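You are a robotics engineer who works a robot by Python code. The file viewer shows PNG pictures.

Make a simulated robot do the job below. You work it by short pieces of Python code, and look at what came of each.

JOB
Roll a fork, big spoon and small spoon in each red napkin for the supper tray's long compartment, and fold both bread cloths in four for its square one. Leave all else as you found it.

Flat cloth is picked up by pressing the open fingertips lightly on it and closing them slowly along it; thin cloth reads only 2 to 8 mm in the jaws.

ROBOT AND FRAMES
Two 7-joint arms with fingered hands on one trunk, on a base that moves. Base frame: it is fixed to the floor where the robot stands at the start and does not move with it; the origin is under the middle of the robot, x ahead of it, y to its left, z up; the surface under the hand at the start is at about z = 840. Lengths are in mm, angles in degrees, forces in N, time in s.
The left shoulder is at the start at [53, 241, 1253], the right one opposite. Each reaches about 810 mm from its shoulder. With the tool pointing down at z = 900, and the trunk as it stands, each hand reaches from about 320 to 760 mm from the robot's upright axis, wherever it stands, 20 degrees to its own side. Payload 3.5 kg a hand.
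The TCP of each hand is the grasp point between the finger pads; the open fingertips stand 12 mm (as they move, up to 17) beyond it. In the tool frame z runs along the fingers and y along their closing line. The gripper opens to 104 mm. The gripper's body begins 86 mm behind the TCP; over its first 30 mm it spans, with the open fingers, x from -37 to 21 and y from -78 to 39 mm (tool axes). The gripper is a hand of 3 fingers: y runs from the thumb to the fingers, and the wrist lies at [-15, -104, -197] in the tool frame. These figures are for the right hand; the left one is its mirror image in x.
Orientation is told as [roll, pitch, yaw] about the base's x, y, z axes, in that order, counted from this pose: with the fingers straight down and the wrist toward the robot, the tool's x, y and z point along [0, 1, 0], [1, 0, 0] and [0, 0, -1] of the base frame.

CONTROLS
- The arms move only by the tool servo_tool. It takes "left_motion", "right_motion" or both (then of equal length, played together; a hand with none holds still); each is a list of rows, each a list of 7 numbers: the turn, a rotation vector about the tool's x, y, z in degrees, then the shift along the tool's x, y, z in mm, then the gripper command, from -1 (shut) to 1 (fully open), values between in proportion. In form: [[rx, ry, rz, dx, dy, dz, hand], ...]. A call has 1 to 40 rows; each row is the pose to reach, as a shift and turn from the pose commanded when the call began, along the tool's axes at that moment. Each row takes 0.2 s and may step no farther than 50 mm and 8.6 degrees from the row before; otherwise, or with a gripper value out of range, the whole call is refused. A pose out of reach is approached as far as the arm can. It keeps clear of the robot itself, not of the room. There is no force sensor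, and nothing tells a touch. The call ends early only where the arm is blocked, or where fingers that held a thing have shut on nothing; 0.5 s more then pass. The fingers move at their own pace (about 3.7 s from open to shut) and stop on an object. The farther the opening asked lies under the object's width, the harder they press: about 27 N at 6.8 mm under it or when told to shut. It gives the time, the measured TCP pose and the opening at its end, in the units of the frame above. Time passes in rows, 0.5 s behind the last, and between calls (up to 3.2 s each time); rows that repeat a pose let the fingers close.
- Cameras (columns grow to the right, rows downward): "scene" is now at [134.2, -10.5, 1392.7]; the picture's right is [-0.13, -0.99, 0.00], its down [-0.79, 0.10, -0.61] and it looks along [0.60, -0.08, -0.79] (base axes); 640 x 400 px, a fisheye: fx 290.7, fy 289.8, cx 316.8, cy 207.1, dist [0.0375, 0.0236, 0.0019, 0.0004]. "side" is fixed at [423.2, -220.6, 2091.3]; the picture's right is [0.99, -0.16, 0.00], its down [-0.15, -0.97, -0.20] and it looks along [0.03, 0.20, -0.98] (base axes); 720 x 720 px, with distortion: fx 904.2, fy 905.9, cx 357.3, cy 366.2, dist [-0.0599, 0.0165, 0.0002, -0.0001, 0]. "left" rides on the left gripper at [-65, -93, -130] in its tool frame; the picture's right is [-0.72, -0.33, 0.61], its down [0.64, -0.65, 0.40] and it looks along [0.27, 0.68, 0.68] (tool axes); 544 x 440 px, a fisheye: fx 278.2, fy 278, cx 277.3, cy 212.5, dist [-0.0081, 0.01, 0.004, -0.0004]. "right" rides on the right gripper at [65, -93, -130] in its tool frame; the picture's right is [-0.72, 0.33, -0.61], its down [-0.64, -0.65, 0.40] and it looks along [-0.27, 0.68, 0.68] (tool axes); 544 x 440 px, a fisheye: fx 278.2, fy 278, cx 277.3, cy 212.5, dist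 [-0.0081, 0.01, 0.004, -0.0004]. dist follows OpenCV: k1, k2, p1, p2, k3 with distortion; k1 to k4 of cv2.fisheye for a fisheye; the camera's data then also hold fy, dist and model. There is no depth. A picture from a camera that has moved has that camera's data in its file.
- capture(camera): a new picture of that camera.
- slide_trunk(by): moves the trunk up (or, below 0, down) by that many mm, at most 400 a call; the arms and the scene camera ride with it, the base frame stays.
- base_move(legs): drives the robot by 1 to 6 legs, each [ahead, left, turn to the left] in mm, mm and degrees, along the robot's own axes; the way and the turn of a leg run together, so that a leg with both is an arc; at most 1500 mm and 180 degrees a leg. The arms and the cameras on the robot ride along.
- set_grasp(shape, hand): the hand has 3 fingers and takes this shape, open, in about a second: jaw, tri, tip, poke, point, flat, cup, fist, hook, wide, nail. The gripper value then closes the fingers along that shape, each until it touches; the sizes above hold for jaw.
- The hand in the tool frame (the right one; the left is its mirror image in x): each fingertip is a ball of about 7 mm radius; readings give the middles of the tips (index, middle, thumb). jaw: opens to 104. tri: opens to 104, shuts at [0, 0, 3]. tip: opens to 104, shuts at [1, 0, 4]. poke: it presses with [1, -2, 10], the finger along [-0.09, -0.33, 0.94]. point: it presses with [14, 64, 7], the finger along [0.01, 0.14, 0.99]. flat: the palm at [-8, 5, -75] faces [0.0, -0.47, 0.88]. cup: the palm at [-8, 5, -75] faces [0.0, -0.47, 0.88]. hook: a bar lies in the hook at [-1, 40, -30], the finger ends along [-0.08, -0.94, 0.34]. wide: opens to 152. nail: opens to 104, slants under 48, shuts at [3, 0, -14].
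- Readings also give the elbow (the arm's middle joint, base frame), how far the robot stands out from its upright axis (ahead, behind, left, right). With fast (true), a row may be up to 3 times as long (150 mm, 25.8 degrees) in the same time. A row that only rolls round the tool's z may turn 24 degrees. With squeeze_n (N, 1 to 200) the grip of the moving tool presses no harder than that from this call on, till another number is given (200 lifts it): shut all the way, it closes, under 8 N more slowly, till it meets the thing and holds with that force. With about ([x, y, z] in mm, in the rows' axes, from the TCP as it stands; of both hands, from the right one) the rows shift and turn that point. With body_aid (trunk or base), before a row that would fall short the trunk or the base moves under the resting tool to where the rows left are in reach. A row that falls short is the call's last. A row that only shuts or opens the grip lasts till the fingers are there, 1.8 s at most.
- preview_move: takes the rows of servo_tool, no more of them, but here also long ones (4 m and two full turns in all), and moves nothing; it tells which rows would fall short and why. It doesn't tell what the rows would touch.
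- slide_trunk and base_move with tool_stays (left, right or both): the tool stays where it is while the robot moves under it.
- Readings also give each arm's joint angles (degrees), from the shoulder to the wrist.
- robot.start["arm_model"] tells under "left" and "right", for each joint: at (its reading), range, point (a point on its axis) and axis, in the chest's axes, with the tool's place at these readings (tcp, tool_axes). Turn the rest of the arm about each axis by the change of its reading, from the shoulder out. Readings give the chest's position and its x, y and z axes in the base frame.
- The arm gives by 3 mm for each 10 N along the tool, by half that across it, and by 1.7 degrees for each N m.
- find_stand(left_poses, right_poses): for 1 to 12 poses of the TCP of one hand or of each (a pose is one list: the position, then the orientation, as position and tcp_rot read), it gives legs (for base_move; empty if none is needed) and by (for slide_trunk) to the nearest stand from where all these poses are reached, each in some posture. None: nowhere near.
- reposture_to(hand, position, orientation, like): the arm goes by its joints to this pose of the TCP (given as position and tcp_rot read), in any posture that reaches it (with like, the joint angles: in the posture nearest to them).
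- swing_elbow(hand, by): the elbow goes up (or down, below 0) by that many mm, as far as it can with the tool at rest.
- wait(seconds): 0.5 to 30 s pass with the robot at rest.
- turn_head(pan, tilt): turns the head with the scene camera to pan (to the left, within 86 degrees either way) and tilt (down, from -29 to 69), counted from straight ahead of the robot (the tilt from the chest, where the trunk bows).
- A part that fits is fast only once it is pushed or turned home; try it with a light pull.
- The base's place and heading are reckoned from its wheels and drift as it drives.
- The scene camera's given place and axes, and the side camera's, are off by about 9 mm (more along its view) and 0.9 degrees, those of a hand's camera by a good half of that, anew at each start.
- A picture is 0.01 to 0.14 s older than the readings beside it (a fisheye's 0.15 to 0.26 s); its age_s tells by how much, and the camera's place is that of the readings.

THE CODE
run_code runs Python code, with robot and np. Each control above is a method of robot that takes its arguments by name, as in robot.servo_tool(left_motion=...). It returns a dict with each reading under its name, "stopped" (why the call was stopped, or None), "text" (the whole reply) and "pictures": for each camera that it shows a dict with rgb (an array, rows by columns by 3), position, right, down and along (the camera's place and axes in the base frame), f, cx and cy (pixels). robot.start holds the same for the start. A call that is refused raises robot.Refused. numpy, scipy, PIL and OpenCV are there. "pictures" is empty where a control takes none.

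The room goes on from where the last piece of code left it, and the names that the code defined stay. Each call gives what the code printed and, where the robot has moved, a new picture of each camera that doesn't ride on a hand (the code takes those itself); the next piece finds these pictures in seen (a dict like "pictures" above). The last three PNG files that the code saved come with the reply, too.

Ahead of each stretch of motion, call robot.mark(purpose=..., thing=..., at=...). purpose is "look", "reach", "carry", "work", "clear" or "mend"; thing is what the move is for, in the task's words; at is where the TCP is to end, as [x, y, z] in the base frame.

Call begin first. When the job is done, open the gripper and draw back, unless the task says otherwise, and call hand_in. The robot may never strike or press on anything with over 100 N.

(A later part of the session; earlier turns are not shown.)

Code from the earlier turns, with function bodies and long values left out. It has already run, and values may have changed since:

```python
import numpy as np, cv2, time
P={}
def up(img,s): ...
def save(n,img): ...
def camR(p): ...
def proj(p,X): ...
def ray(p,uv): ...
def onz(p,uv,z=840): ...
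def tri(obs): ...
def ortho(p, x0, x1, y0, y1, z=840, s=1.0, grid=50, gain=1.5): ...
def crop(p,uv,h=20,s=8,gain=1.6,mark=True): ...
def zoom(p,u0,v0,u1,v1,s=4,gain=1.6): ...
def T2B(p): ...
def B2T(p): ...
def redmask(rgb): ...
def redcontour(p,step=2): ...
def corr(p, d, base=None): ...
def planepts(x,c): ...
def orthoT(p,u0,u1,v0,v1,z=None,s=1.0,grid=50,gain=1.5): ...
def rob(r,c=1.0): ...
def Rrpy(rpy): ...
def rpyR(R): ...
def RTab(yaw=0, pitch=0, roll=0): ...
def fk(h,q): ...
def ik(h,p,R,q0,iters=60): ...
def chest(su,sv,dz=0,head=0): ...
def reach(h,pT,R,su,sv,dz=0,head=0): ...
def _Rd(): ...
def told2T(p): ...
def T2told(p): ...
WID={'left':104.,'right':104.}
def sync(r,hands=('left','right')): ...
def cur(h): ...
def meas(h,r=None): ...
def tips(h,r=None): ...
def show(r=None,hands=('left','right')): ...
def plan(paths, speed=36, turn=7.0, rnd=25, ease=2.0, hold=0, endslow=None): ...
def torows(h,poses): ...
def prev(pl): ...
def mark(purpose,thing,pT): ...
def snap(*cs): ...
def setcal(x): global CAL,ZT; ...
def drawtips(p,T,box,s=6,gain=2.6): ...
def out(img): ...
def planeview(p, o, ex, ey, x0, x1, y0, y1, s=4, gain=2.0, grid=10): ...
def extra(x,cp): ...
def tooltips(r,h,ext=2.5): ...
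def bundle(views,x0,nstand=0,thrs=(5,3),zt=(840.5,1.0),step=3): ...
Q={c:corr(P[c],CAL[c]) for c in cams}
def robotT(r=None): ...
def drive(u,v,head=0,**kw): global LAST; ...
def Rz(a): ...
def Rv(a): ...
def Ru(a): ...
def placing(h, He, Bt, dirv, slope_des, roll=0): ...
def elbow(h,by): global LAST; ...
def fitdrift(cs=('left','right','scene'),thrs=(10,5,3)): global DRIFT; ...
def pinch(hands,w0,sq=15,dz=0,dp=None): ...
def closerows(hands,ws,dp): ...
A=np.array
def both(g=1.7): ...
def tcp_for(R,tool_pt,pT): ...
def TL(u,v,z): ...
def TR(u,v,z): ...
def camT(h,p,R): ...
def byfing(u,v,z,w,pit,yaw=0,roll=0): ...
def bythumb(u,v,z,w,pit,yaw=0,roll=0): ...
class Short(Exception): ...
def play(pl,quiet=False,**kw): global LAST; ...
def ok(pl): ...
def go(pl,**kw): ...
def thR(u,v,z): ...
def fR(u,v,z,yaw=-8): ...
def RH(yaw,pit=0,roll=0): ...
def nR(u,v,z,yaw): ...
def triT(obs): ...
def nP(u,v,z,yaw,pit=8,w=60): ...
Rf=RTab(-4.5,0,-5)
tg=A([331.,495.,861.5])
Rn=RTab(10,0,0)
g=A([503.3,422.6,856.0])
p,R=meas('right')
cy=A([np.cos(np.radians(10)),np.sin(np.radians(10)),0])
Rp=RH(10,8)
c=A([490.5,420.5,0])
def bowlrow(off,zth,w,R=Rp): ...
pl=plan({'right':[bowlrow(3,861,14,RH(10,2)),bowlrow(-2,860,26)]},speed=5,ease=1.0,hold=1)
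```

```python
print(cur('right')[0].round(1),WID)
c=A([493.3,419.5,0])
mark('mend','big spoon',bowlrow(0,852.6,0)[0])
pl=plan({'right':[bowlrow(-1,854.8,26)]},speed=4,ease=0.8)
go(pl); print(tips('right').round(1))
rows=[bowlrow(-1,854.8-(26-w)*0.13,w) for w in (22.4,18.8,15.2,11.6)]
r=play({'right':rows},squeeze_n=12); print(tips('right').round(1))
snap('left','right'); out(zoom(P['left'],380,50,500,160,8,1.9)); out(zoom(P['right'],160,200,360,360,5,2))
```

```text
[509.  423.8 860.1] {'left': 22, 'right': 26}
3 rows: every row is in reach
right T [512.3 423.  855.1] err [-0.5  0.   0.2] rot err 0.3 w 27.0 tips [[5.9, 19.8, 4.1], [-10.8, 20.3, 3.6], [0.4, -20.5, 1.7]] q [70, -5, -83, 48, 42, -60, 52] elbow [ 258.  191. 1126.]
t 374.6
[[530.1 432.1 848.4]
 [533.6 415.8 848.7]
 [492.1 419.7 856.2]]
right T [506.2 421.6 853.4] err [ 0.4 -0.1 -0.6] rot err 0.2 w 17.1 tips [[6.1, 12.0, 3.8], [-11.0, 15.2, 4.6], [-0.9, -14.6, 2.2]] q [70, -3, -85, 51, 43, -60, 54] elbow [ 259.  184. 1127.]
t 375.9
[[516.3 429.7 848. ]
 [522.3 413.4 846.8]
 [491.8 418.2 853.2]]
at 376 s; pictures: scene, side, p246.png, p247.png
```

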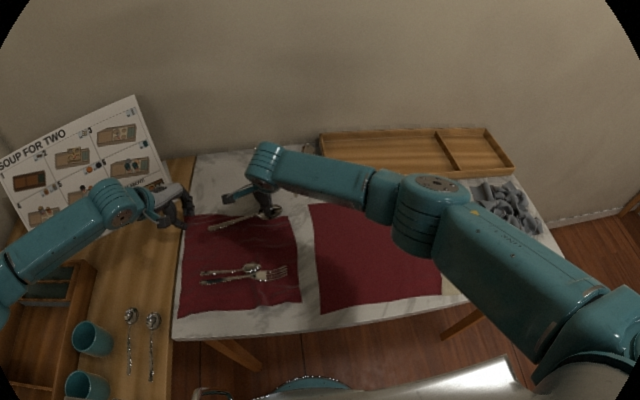

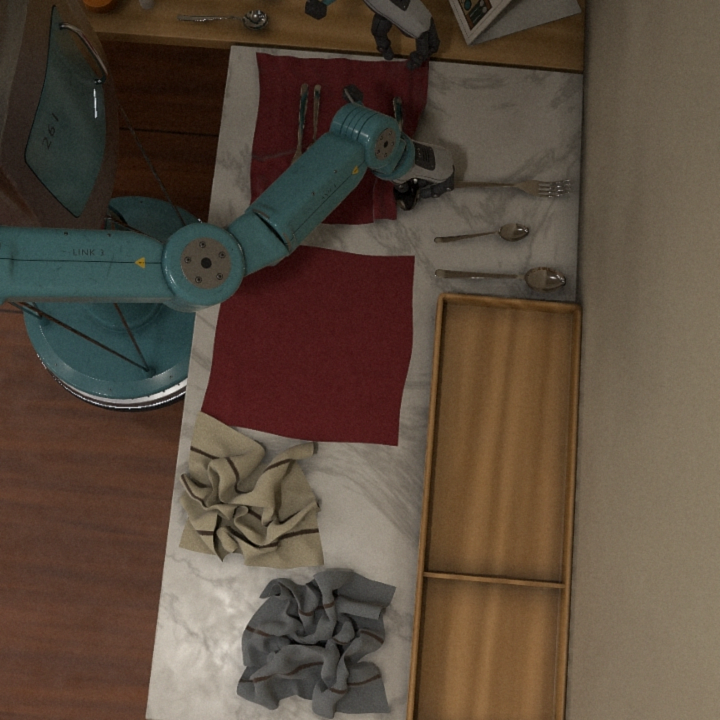

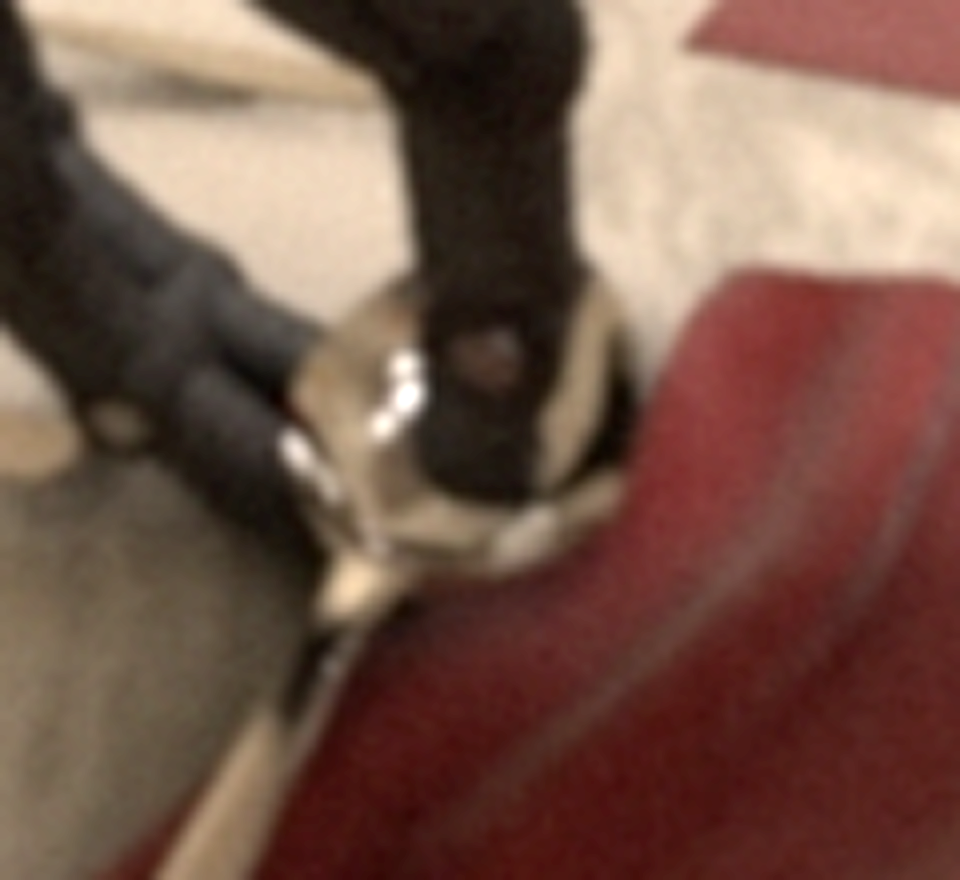

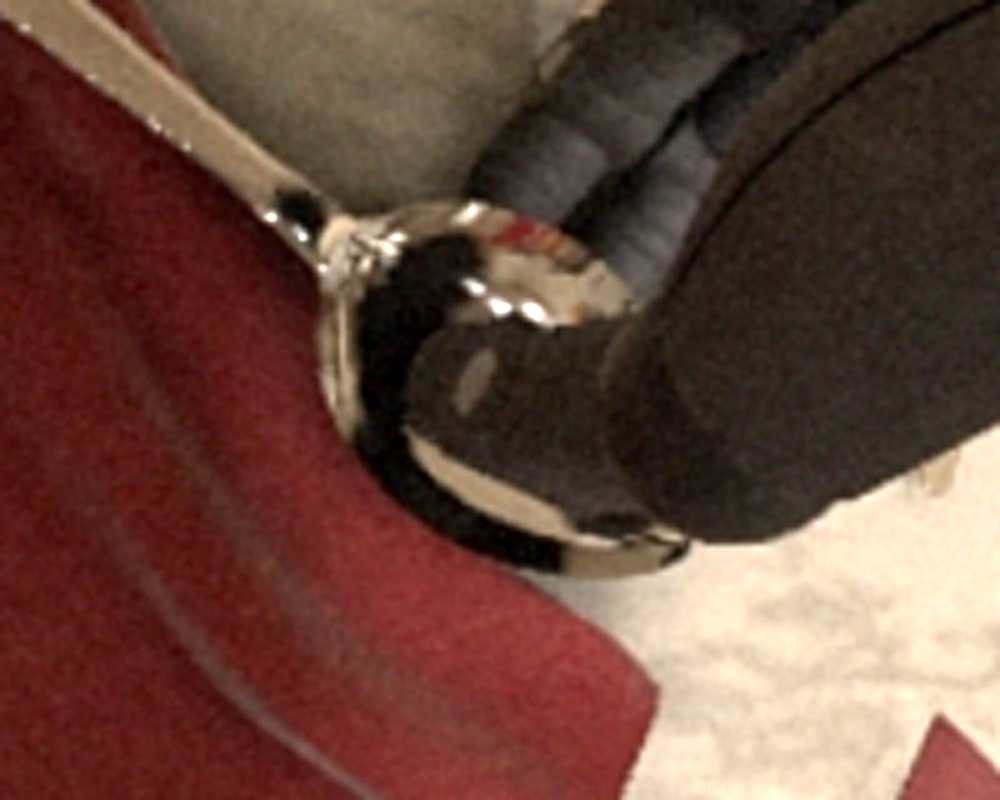

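```python
p,R,_=cur('right'); q=p-1.0*cy+[0,0,0.6]
r=play({'right':[(q,R,0),(q,R,0)]},squeeze_n=12); print(tips('right').round(1))
snap('left','right'); out(zoom(P['left'],330,40,500,270,5,1.9)); out(zoom(P['right'],60,100,380,370,3,2))
```

```text
right T [505.6 421.7 855.7] err [0.8 0.2 1.1] rot err 0.3 w 0.0 tips [[5.7, 7.0, 5.1], [-10.8, 7.4, 5.2], [0.3, -10.3, 3.8]] q [70, -3, -85, 52, 43, -60, 54] elbow [ 259.  182. 1128.]
t 376.8
[[510.8 428.4 849.7]
 [514.1 412.3 849.5]
 [495.  420.1 853.3]]
at 377 s; pictures: scene, side, p248.png, p249.png
```

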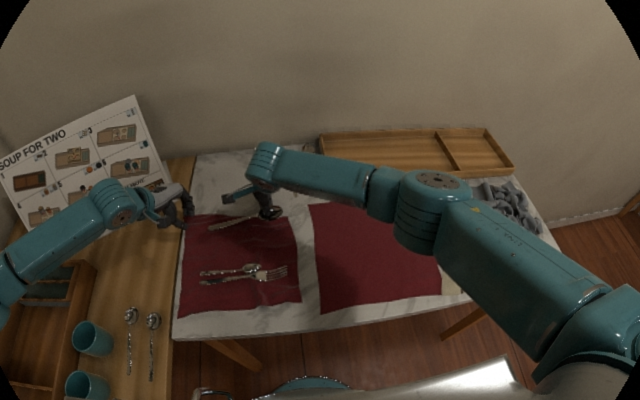

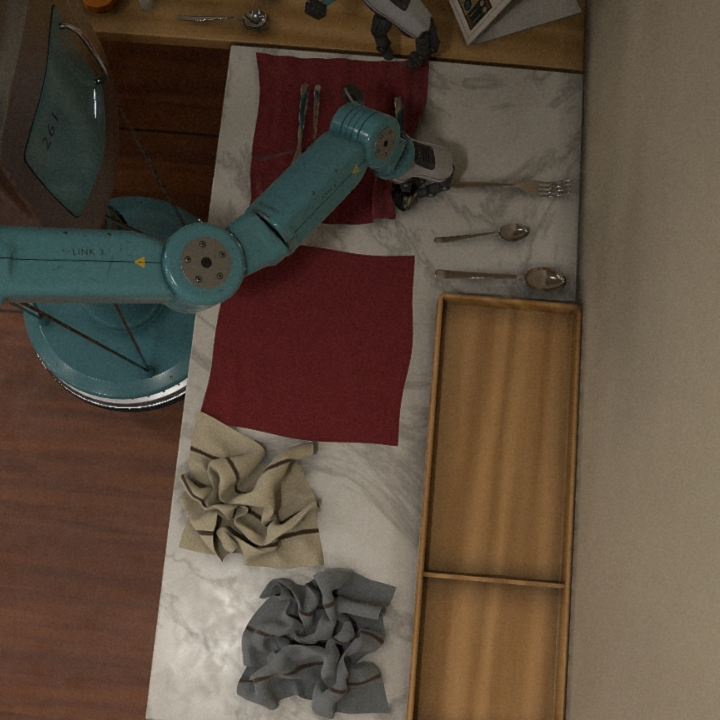

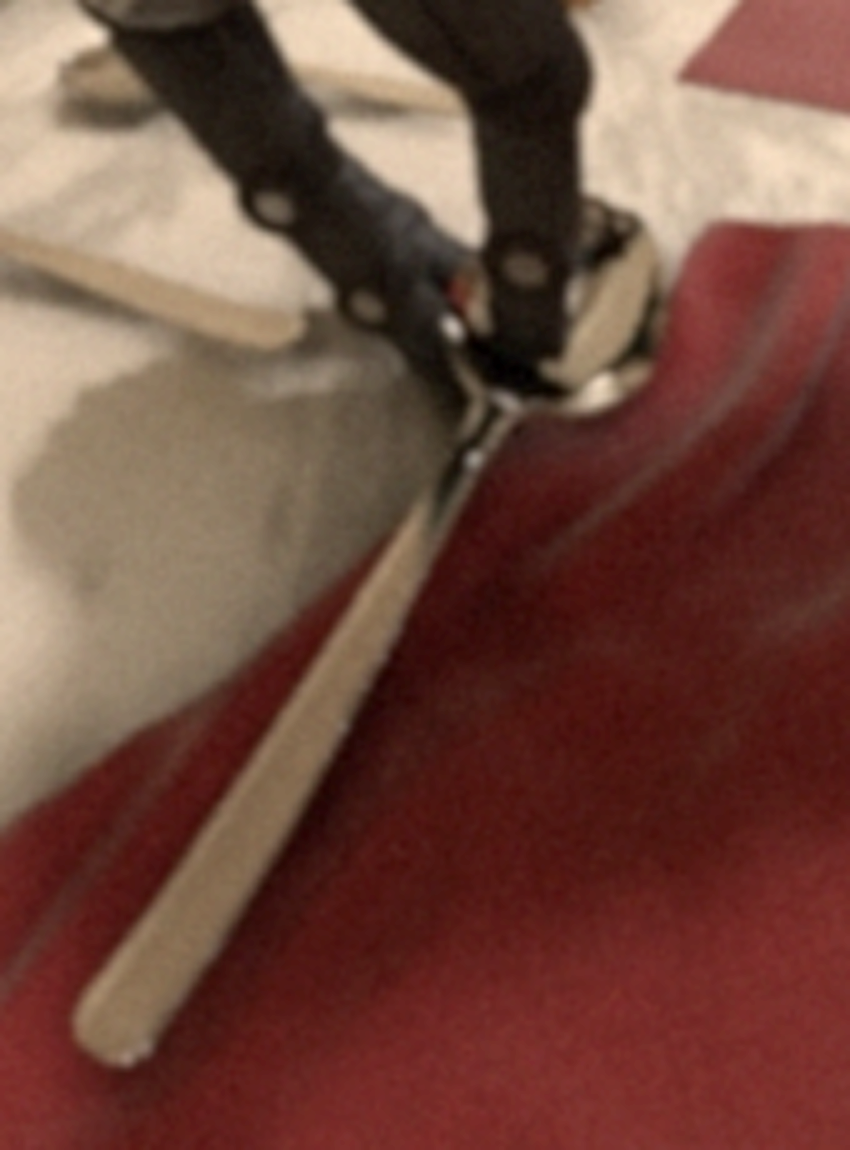

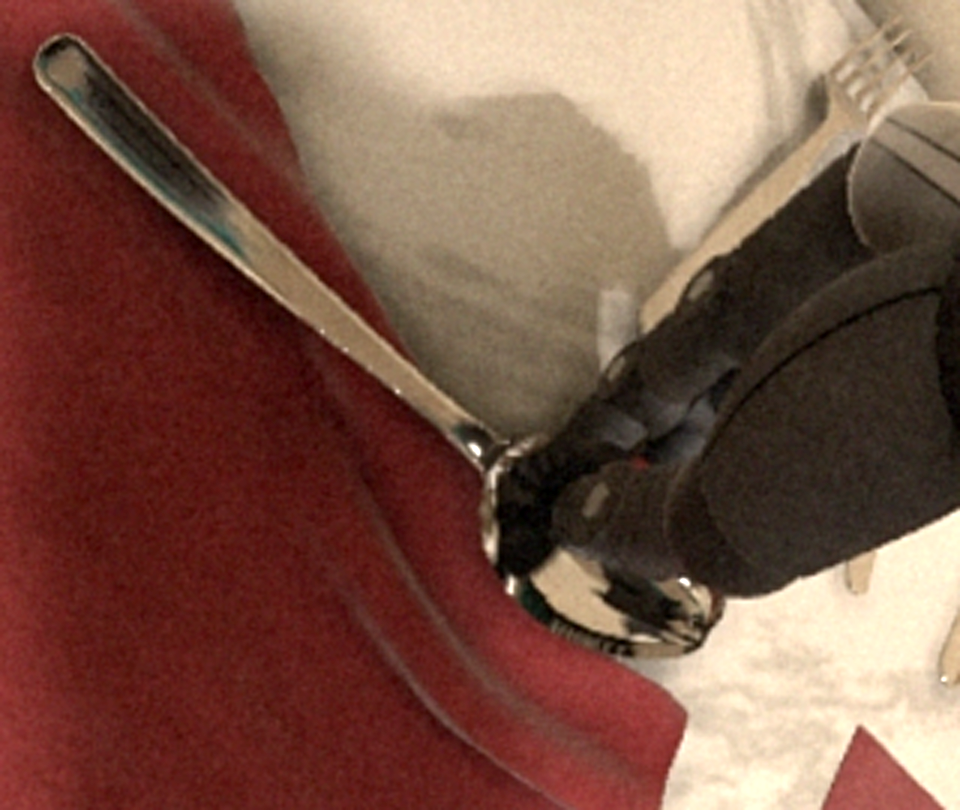

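```python
p,R,_=cur('right')
mark('carry','big spoon',[372,424,866])
pl=plan({'right':[(p+[0,0,20],R,0)]},speed=5,ease=1.0)
go(pl); snap('left','right','side'); both(); 
out(np.concatenate([orthoT(Q[c_],430,540,380,580,z=868,s=2.7,grid=20,gain=1.8) for c_ in ('side','left','right')],1))
```

```text
5 rows: every row is in reach
right T [505.5 421.1 874. ] err [ 0.7 -0.5 -0.6] rot err 0.2 w 0.0 tips [[6.8, 0.9, 4.4], [-10.9, 5.0, 3.5], [-1.3, -8.6, 2.9]] q [72, -2, -84, 56, 43, -63, 55] elbow [ 264.  175. 1135.]
t 378.2
at 378 s; pictures: scene, side, p250.png, p251.png
```

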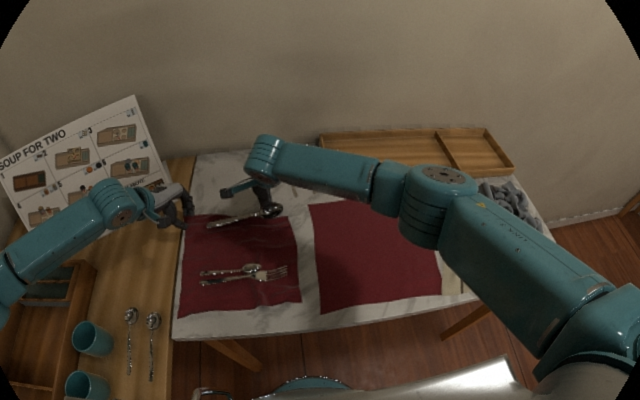

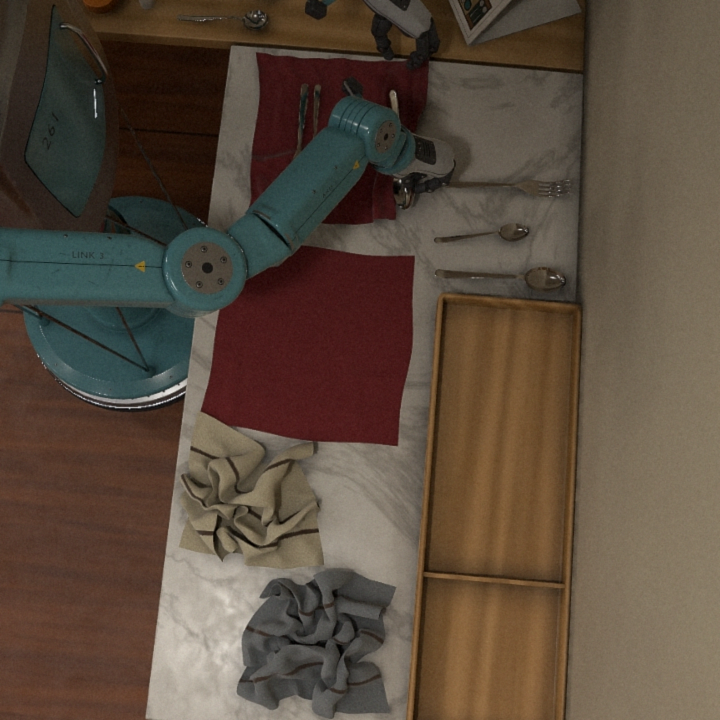

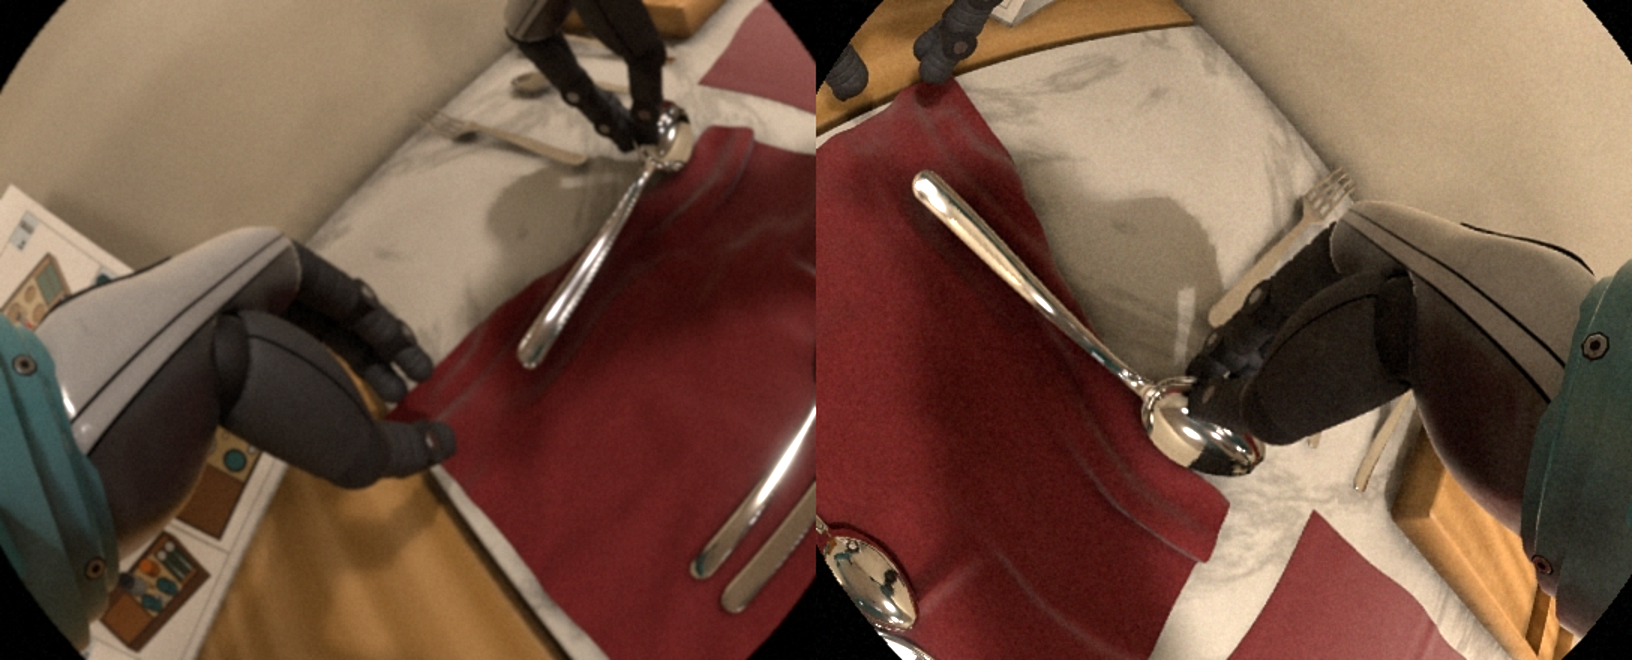

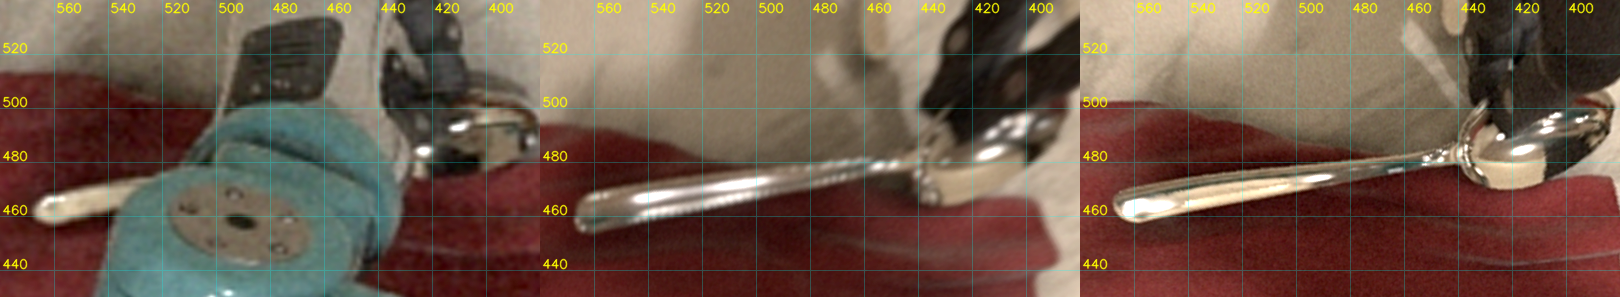

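```python
p,R,_=cur('right'); Rf=RH(0,8); tg=A([379.,427.,865.])
mark('carry','big spoon',tg)
pl=plan({'right':[(A([420,426,878.]),RH(3,8),0),(tg+[2,0,10],Rf,0),(tg,Rf,0)]},speed=[18,14,4],turn=4)
go(pl); snap('left','right'); out(orthoT(Q['right'],260,440,340,640,z=852,s=3.4,grid=20,gain=1.9))
mark('clear','big spoon',[340,380,895])
pl=plan({'right':[(tg+[5,0,-1],Rf,12),(tg+[9,0,-1],Rf,22),(tg+[9,-3,24],Rf,26)]},speed=[5,5,12],ease=1.0)
go(pl); snap('left','right','side'); both(); out(orthoT(Q['right'],240,440,330,640,z=848,s=3.4,grid=20,gain=1.9))
```

```text
13 rows: every row is in reach
right T [379.2 426.3 864.8] err [ 0.2 -0.7 -0.2] rot err 0.3 w 0.0 tips [[5.1, 1.8, 3.9], [-10.8, 4.9, 3.3], [-1.2, -8.5, 3.3]] q [65, 5, -88, 89, 31, -85, 85] elbow [ 248.  138. 1099.]
t 381.2
8 rows: every row is in reach
right T [387.6 424.  889. ] err [-0.4 -0.   0. ] rot err 0.4 w 26.7 tips [[5.5, 19.7, 4.0], [-11.0, 19.9, 2.7], [-2.1, -20.8, 2.1]] q [68, 6, -87, 90, 34, -87, 84] elbow [ 256.  134. 1112.]
t 383.3
at 383 s; pictures: scene, side, p252.png, p253.png, p254.png
```

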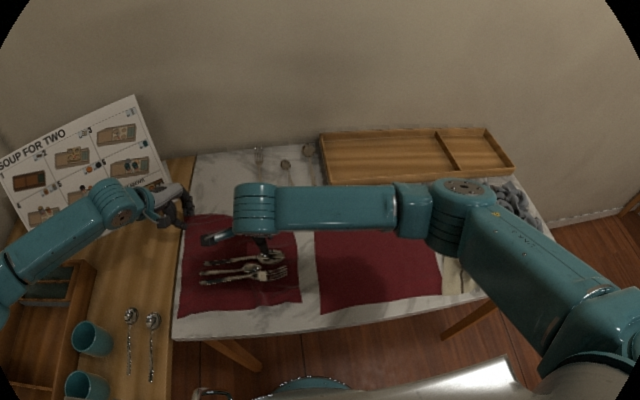

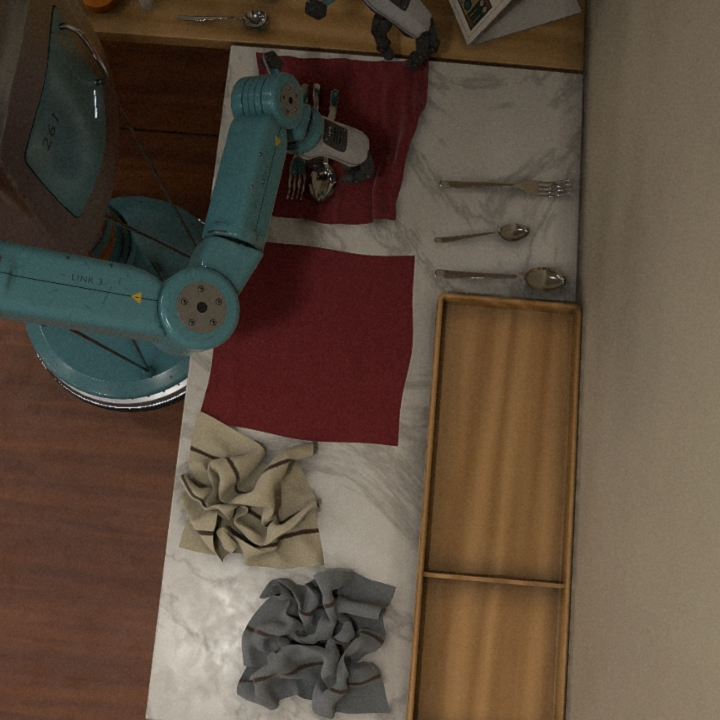

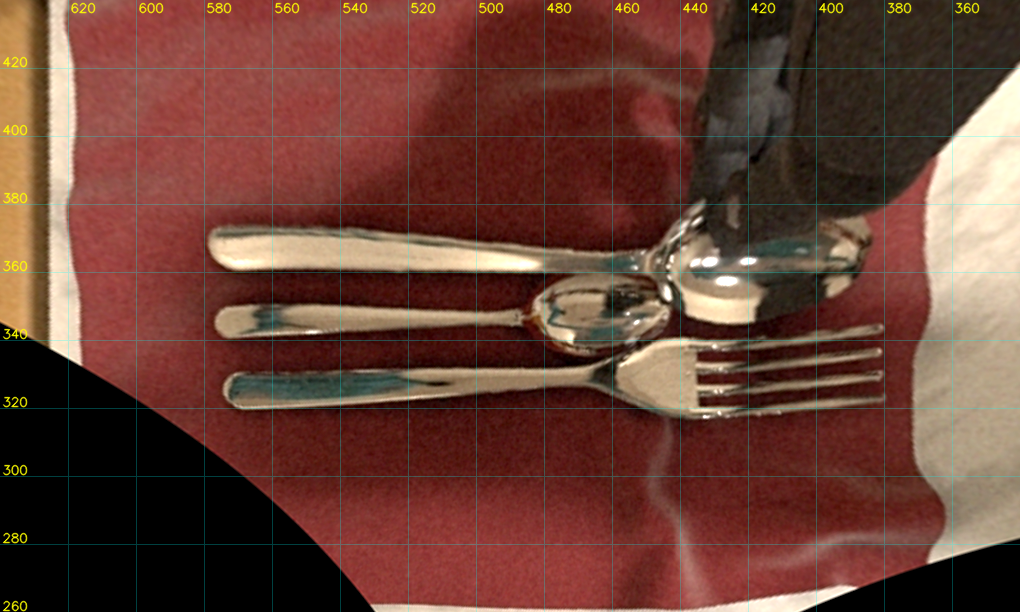

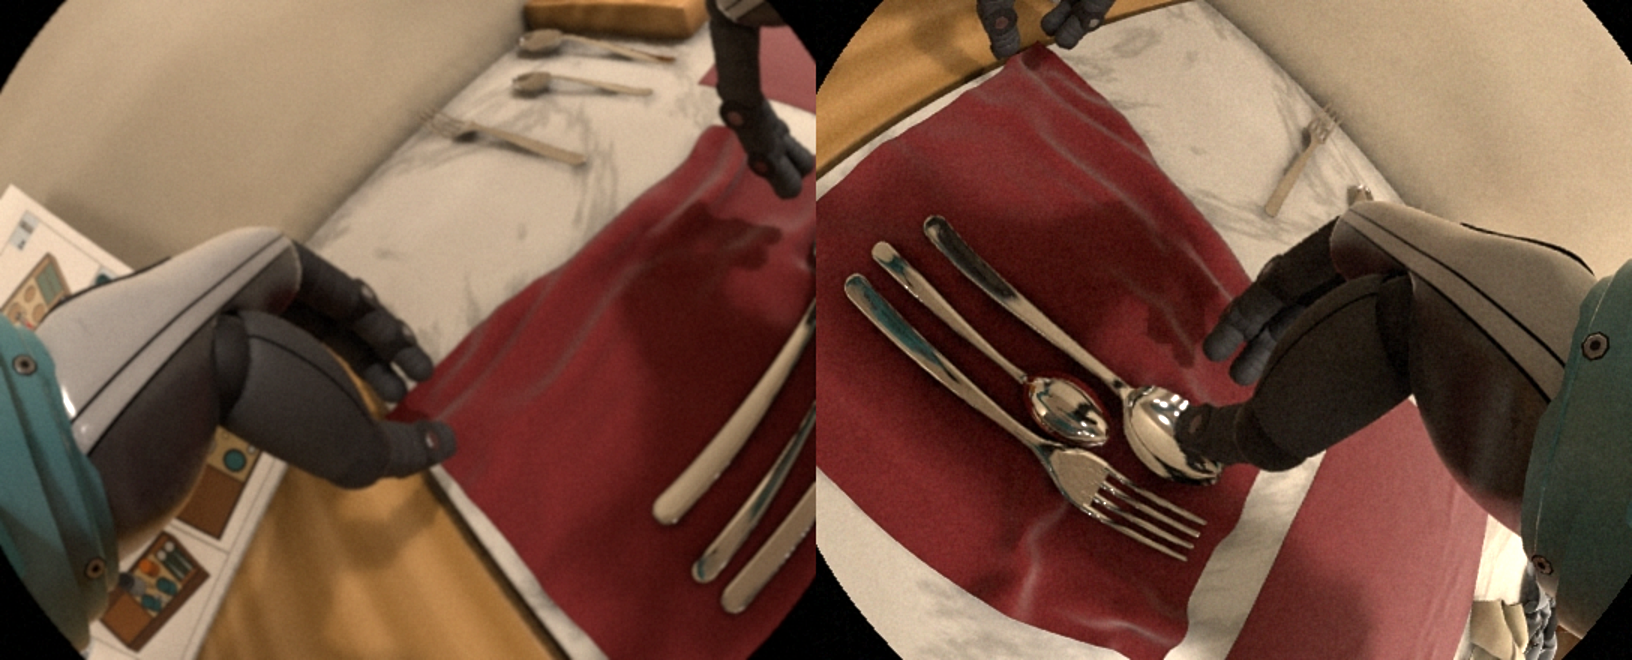

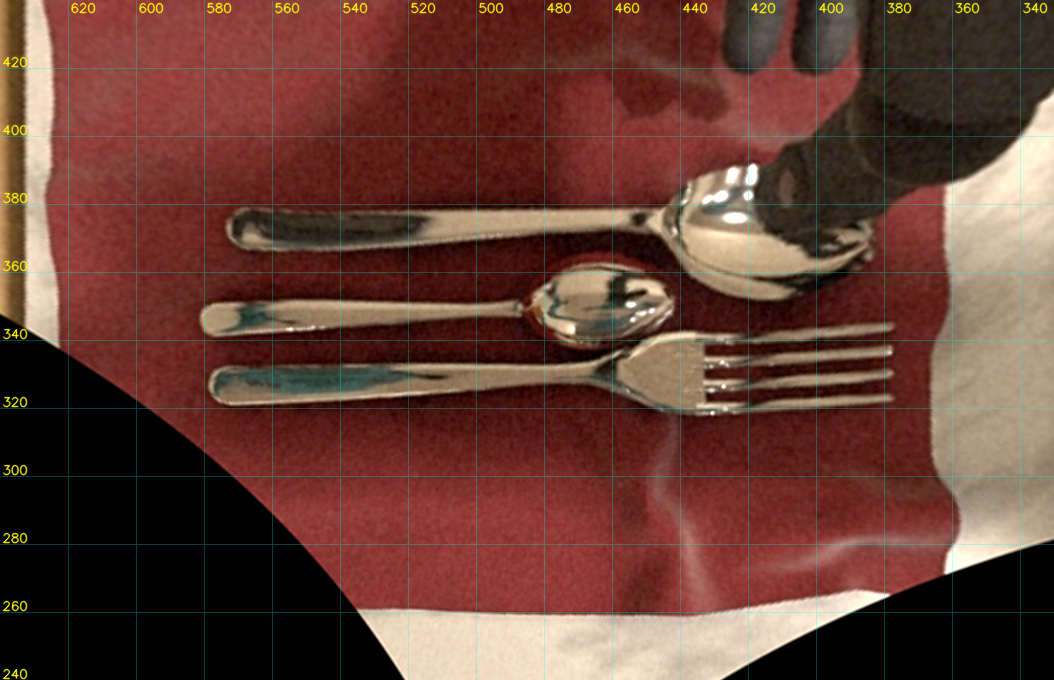

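```python
gl=bythumb(260,603,848.3,38,-2.5,0,0); gr=bythumb(273,371,848.3,34,-2.5,0,0)
print(gl[0].round(1),gr[0].round(1))
mark('reach','red napkin',gr[0])
up_=lambda g,d:(g[0]+[0,0,d],g[1],g[2])
pl=plan({'right':[(A([340,385,890.]),RTab(0,2,0),30),up_(gr,26),up_(gr,12)],'left':[(A([370,606,890.]),RTab(-6,0,-3),30),up_(gl,26),up_(gl,12)]},speed=[36,30,10])
go(pl); snap('left','right','side'); both()
out(orthoT(Q['side'],230,540,330,640,z=844,s=3.4,grid=20,gain=1.9))
out(np.concatenate([orthoT(Q['left'],230,350,520,640,z=843,s=4.5,grid=10,gain=2.2),orthoT(Q['right'],230,350,330,450,z=843,s=4.5,grid=10,gain=2.2)],1))
```

```text
[286.9 603.  852.2] [297.9 371.  852.1]
9 rows: every row is in reach
right T [297.8 370.5 864. ] err [-0.  -0.5 -0.1] rot err 0.3 w 35.0 tips [[6.0, 24.6, 3.8], [-10.9, 23.5, 4.2], [-0.3, -24.8, 3.2]] q [60, 17, -99, 117, 13, -98, 100] elbow [ 227.   79. 1077.]
left T [286.4 601.7 863.5] err [-0.4 -1.3 -0.7] rot err 0.4 w 35.3 tips [[-6.4, 26.5, 4.1], [10.9, 26.7, 3.2], [0.4, -26.2, 2.7]] q [36, 62, -76, 136, 3, -74, 83] elbow [  78.  873. 1114.]
t 385.5
at 386 s; pictures: scene, side, p255.png, p256.png, p257.png
```

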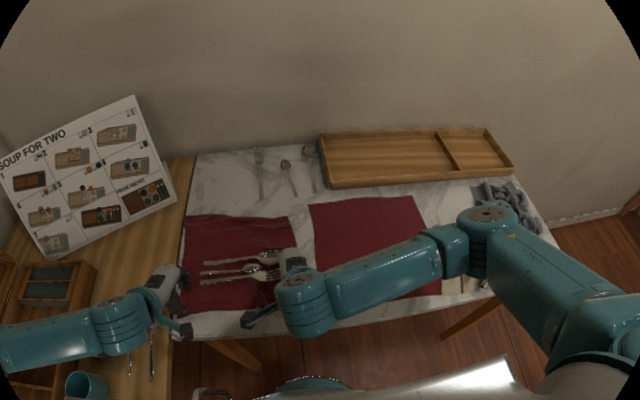

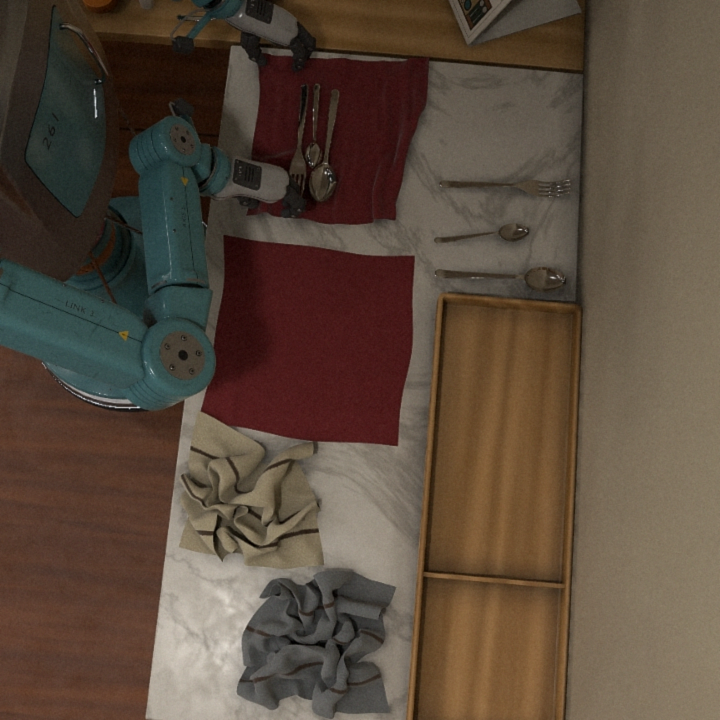

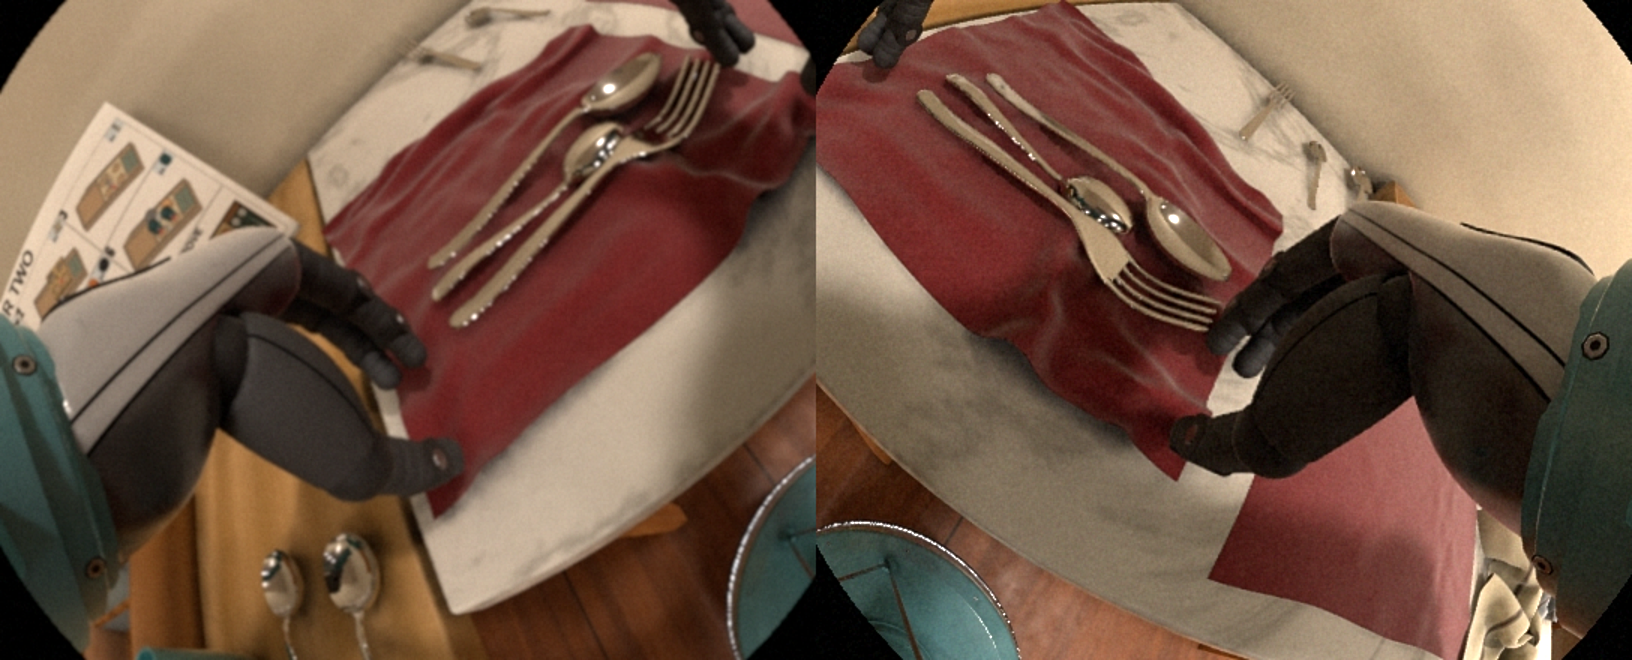

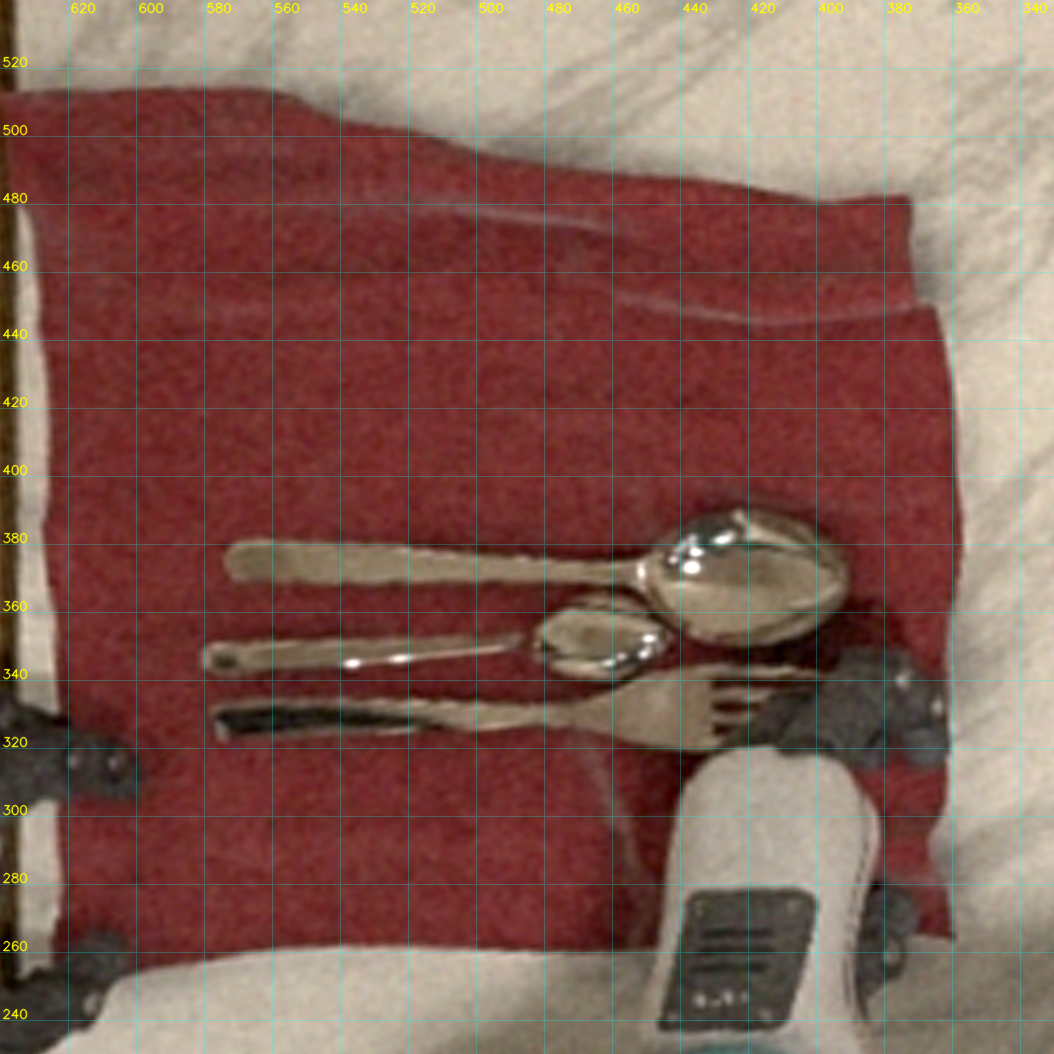

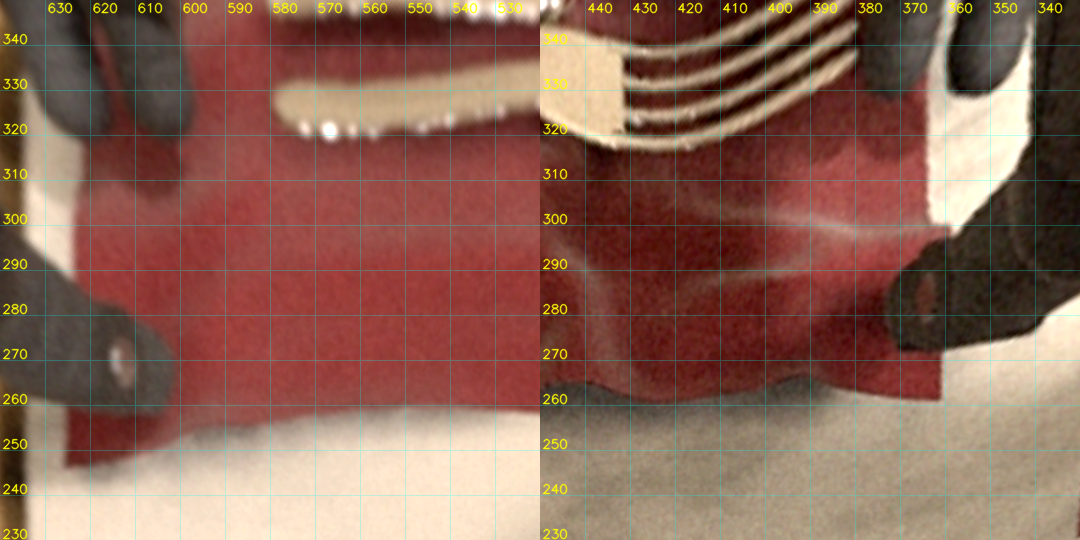

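```python
def nearrow(uf,v,w,pit,z,yaw=0,roll=0):
    p,R,w=byfing(uf,v,850,w,pit,yaw,roll); p[2]=z; return (p,R,w)
UF={'left':259+14.6+38,'right':269+14.6+36}; VV={'left':604.3,'right':375.3}; W0={'left':38,'right':36}; ZZ={'left':852.6,'right':852.2}
mark('reach','red napkin',nearrow(UF['right'],VV['right'],0,-1,852)[0])
pl=plan({h:[nearrow(UF[h],VV[h],W0[h],-2.5,ZZ[h]+4),nearrow(UF[h],VV[h],W0[h],-2.5,ZZ[h])] for h in UF},speed=[6,2.5],ease=0.8)
go(pl); print(tips('left').round(1),tips('right').round(1))
pl={h:[nearrow(UF[h],VV[h],W0[h]-3.6*k,-2.5-0.15*k,ZZ[h]-0.1*k) for k in (1,1,2,2,3,3,4,4)] for h in UF}
r=play(pl,squeeze_n=27); print(tips('left').round(1),tips('right').round(1))
snap('left','right'); out(np.concatenate([zoom(P['left'],200,180,380,360,4,2.2),zoom(P['right'],170,180,350,360,4,2.2)],1))
```

```text
5 rows: every row is in reach
left T [285.1 603.  853.7] err [-0.3 -1.3  1.1] rot err 0.3 w 36.0 tips [[-6.4, 26.5, 4.1], [10.9, 26.7, 3.2], [0.4, -26.2, 2.7]] q [35, 62, -76, 135, 2, -72, 83] elbow [  75.  873. 1111.]
right T [293.9 374.9 852.8] err [-0.6 -0.4  0.6] rot err 0.3 w 36.6 tips [[6.0, 24.6, 3.8], [-10.5, 24.9, 3.8], [-0.3, -24.8, 3.2]] q [59, 16, -100, 115, 12, -97, 101] elbow [ 224.   84. 1071.]
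t 386.9
[[311.8 596.6 850.9]
 [312.  613.9 851.8]
 [259.1 603.4 849.7]] [[318.6 380.9 850. ]
 [318.9 364.4 849.9]
 [269.2 374.5 848.6]]
left T [292.8 602.8 853.3] err [ 0.1 -1.5  1.1] rot err 0.2 w 22.6 tips [[-5.8, 18.9, 3.9], [11.0, 17.8, 3.7], [-0.1, -18.2, 2.6]] q [35, 62, -76, 134, 2, -72, 83] elbow [  77.  871. 1110.]
right T [301.6 375.  852.6] err [-0.  -0.3  0.8] rot err 0.1 w 22.6 tips [[6.0, 16.7, 5.4], [-11.0, 17.9, 4.5], [0.4, -18.6, 2.8]] q [59, 16, -100, 114, 11, -96, 101] elbow [ 224.   84. 1072.]
t 389.0
[[311.8 597.  850.5]
 [310.7 613.8 850.6]
 [274.7 602.7 849.7]] [[318.6 381.1 848.1]
 [319.7 364.1 849.1]
 [283.2 375.4 848.8]]
at 389 s; pictures: scene, side, p258.png
```

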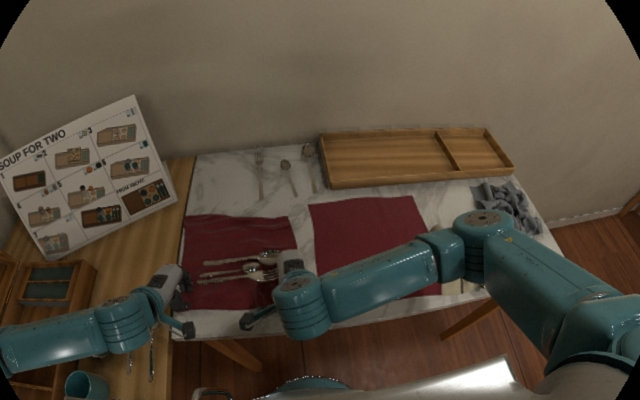

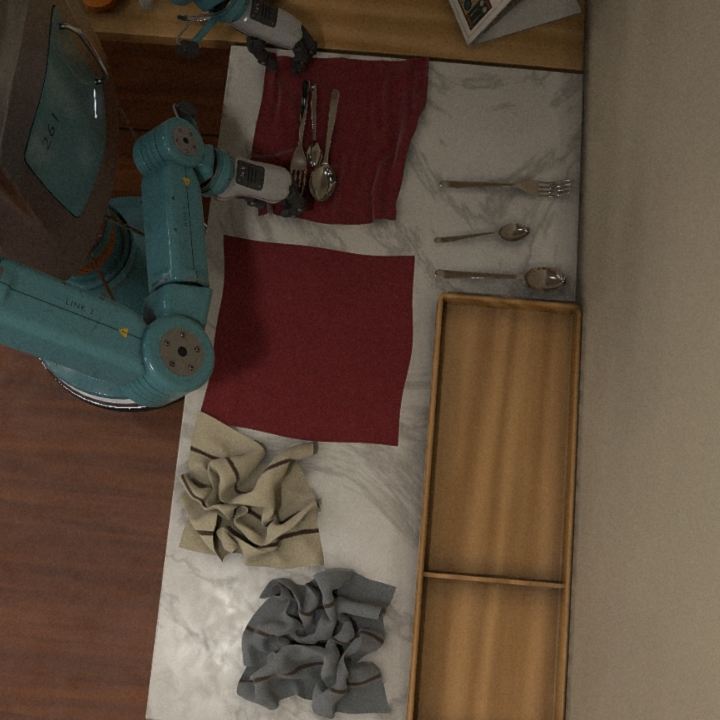

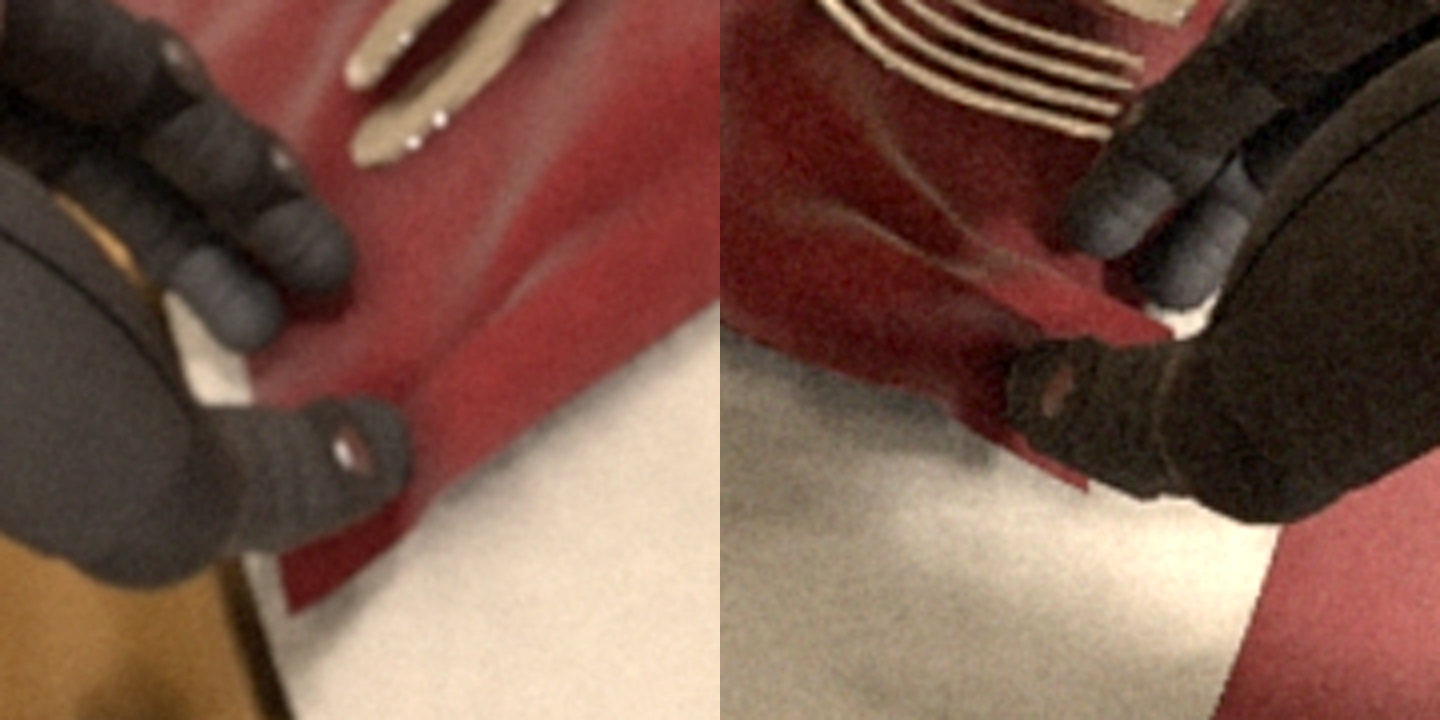

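```python
def rowsfor(h,ws,pit,z): return [nearrow(UF[h],VV[h],w,pit,z) for w in ws]
pl={'left':rowsfor('left',[23.6,20,20,16.4,16.4,12.8,12.8],-1.8,850.7),'right':rowsfor('right',[21.6,18.4,18.4,15.2,15.2,12,12],-1.5,851.6)}
r=play(pl,squeeze_n=27)
snap('left','right'); out(np.concatenate([zoom(P['left'],200,180,380,360,4,2.2),zoom(P['right'],170,180,350,360,4,2.2)],1))
```

```text
left T [298.  602.7 851. ] err [-0.  -1.6  0.3] rot err 0.6 w 7.1 tips [[-6.4, 6.8, 2.6], [10.6, 6.5, 2.4], [-0.4, -4.5, -0.2]] q [36, 61, -75, 132, 4, -71, 82] elbow [  82.  869. 1108.]
right T [307.  374.9 852. ] err [ 0.5 -0.4  0.4] rot err 0.3 w 9.9 tips [[6.0, 8.4, 2.7], [-10.3, 12.2, 3.4], [1.9, -7.2, 1.3]] q [60, 16, -99, 113, 14, -95, 100] elbow [ 228.   83. 1077.]
t 390.9
at 391 s; pictures: scene, side, p259.png
```

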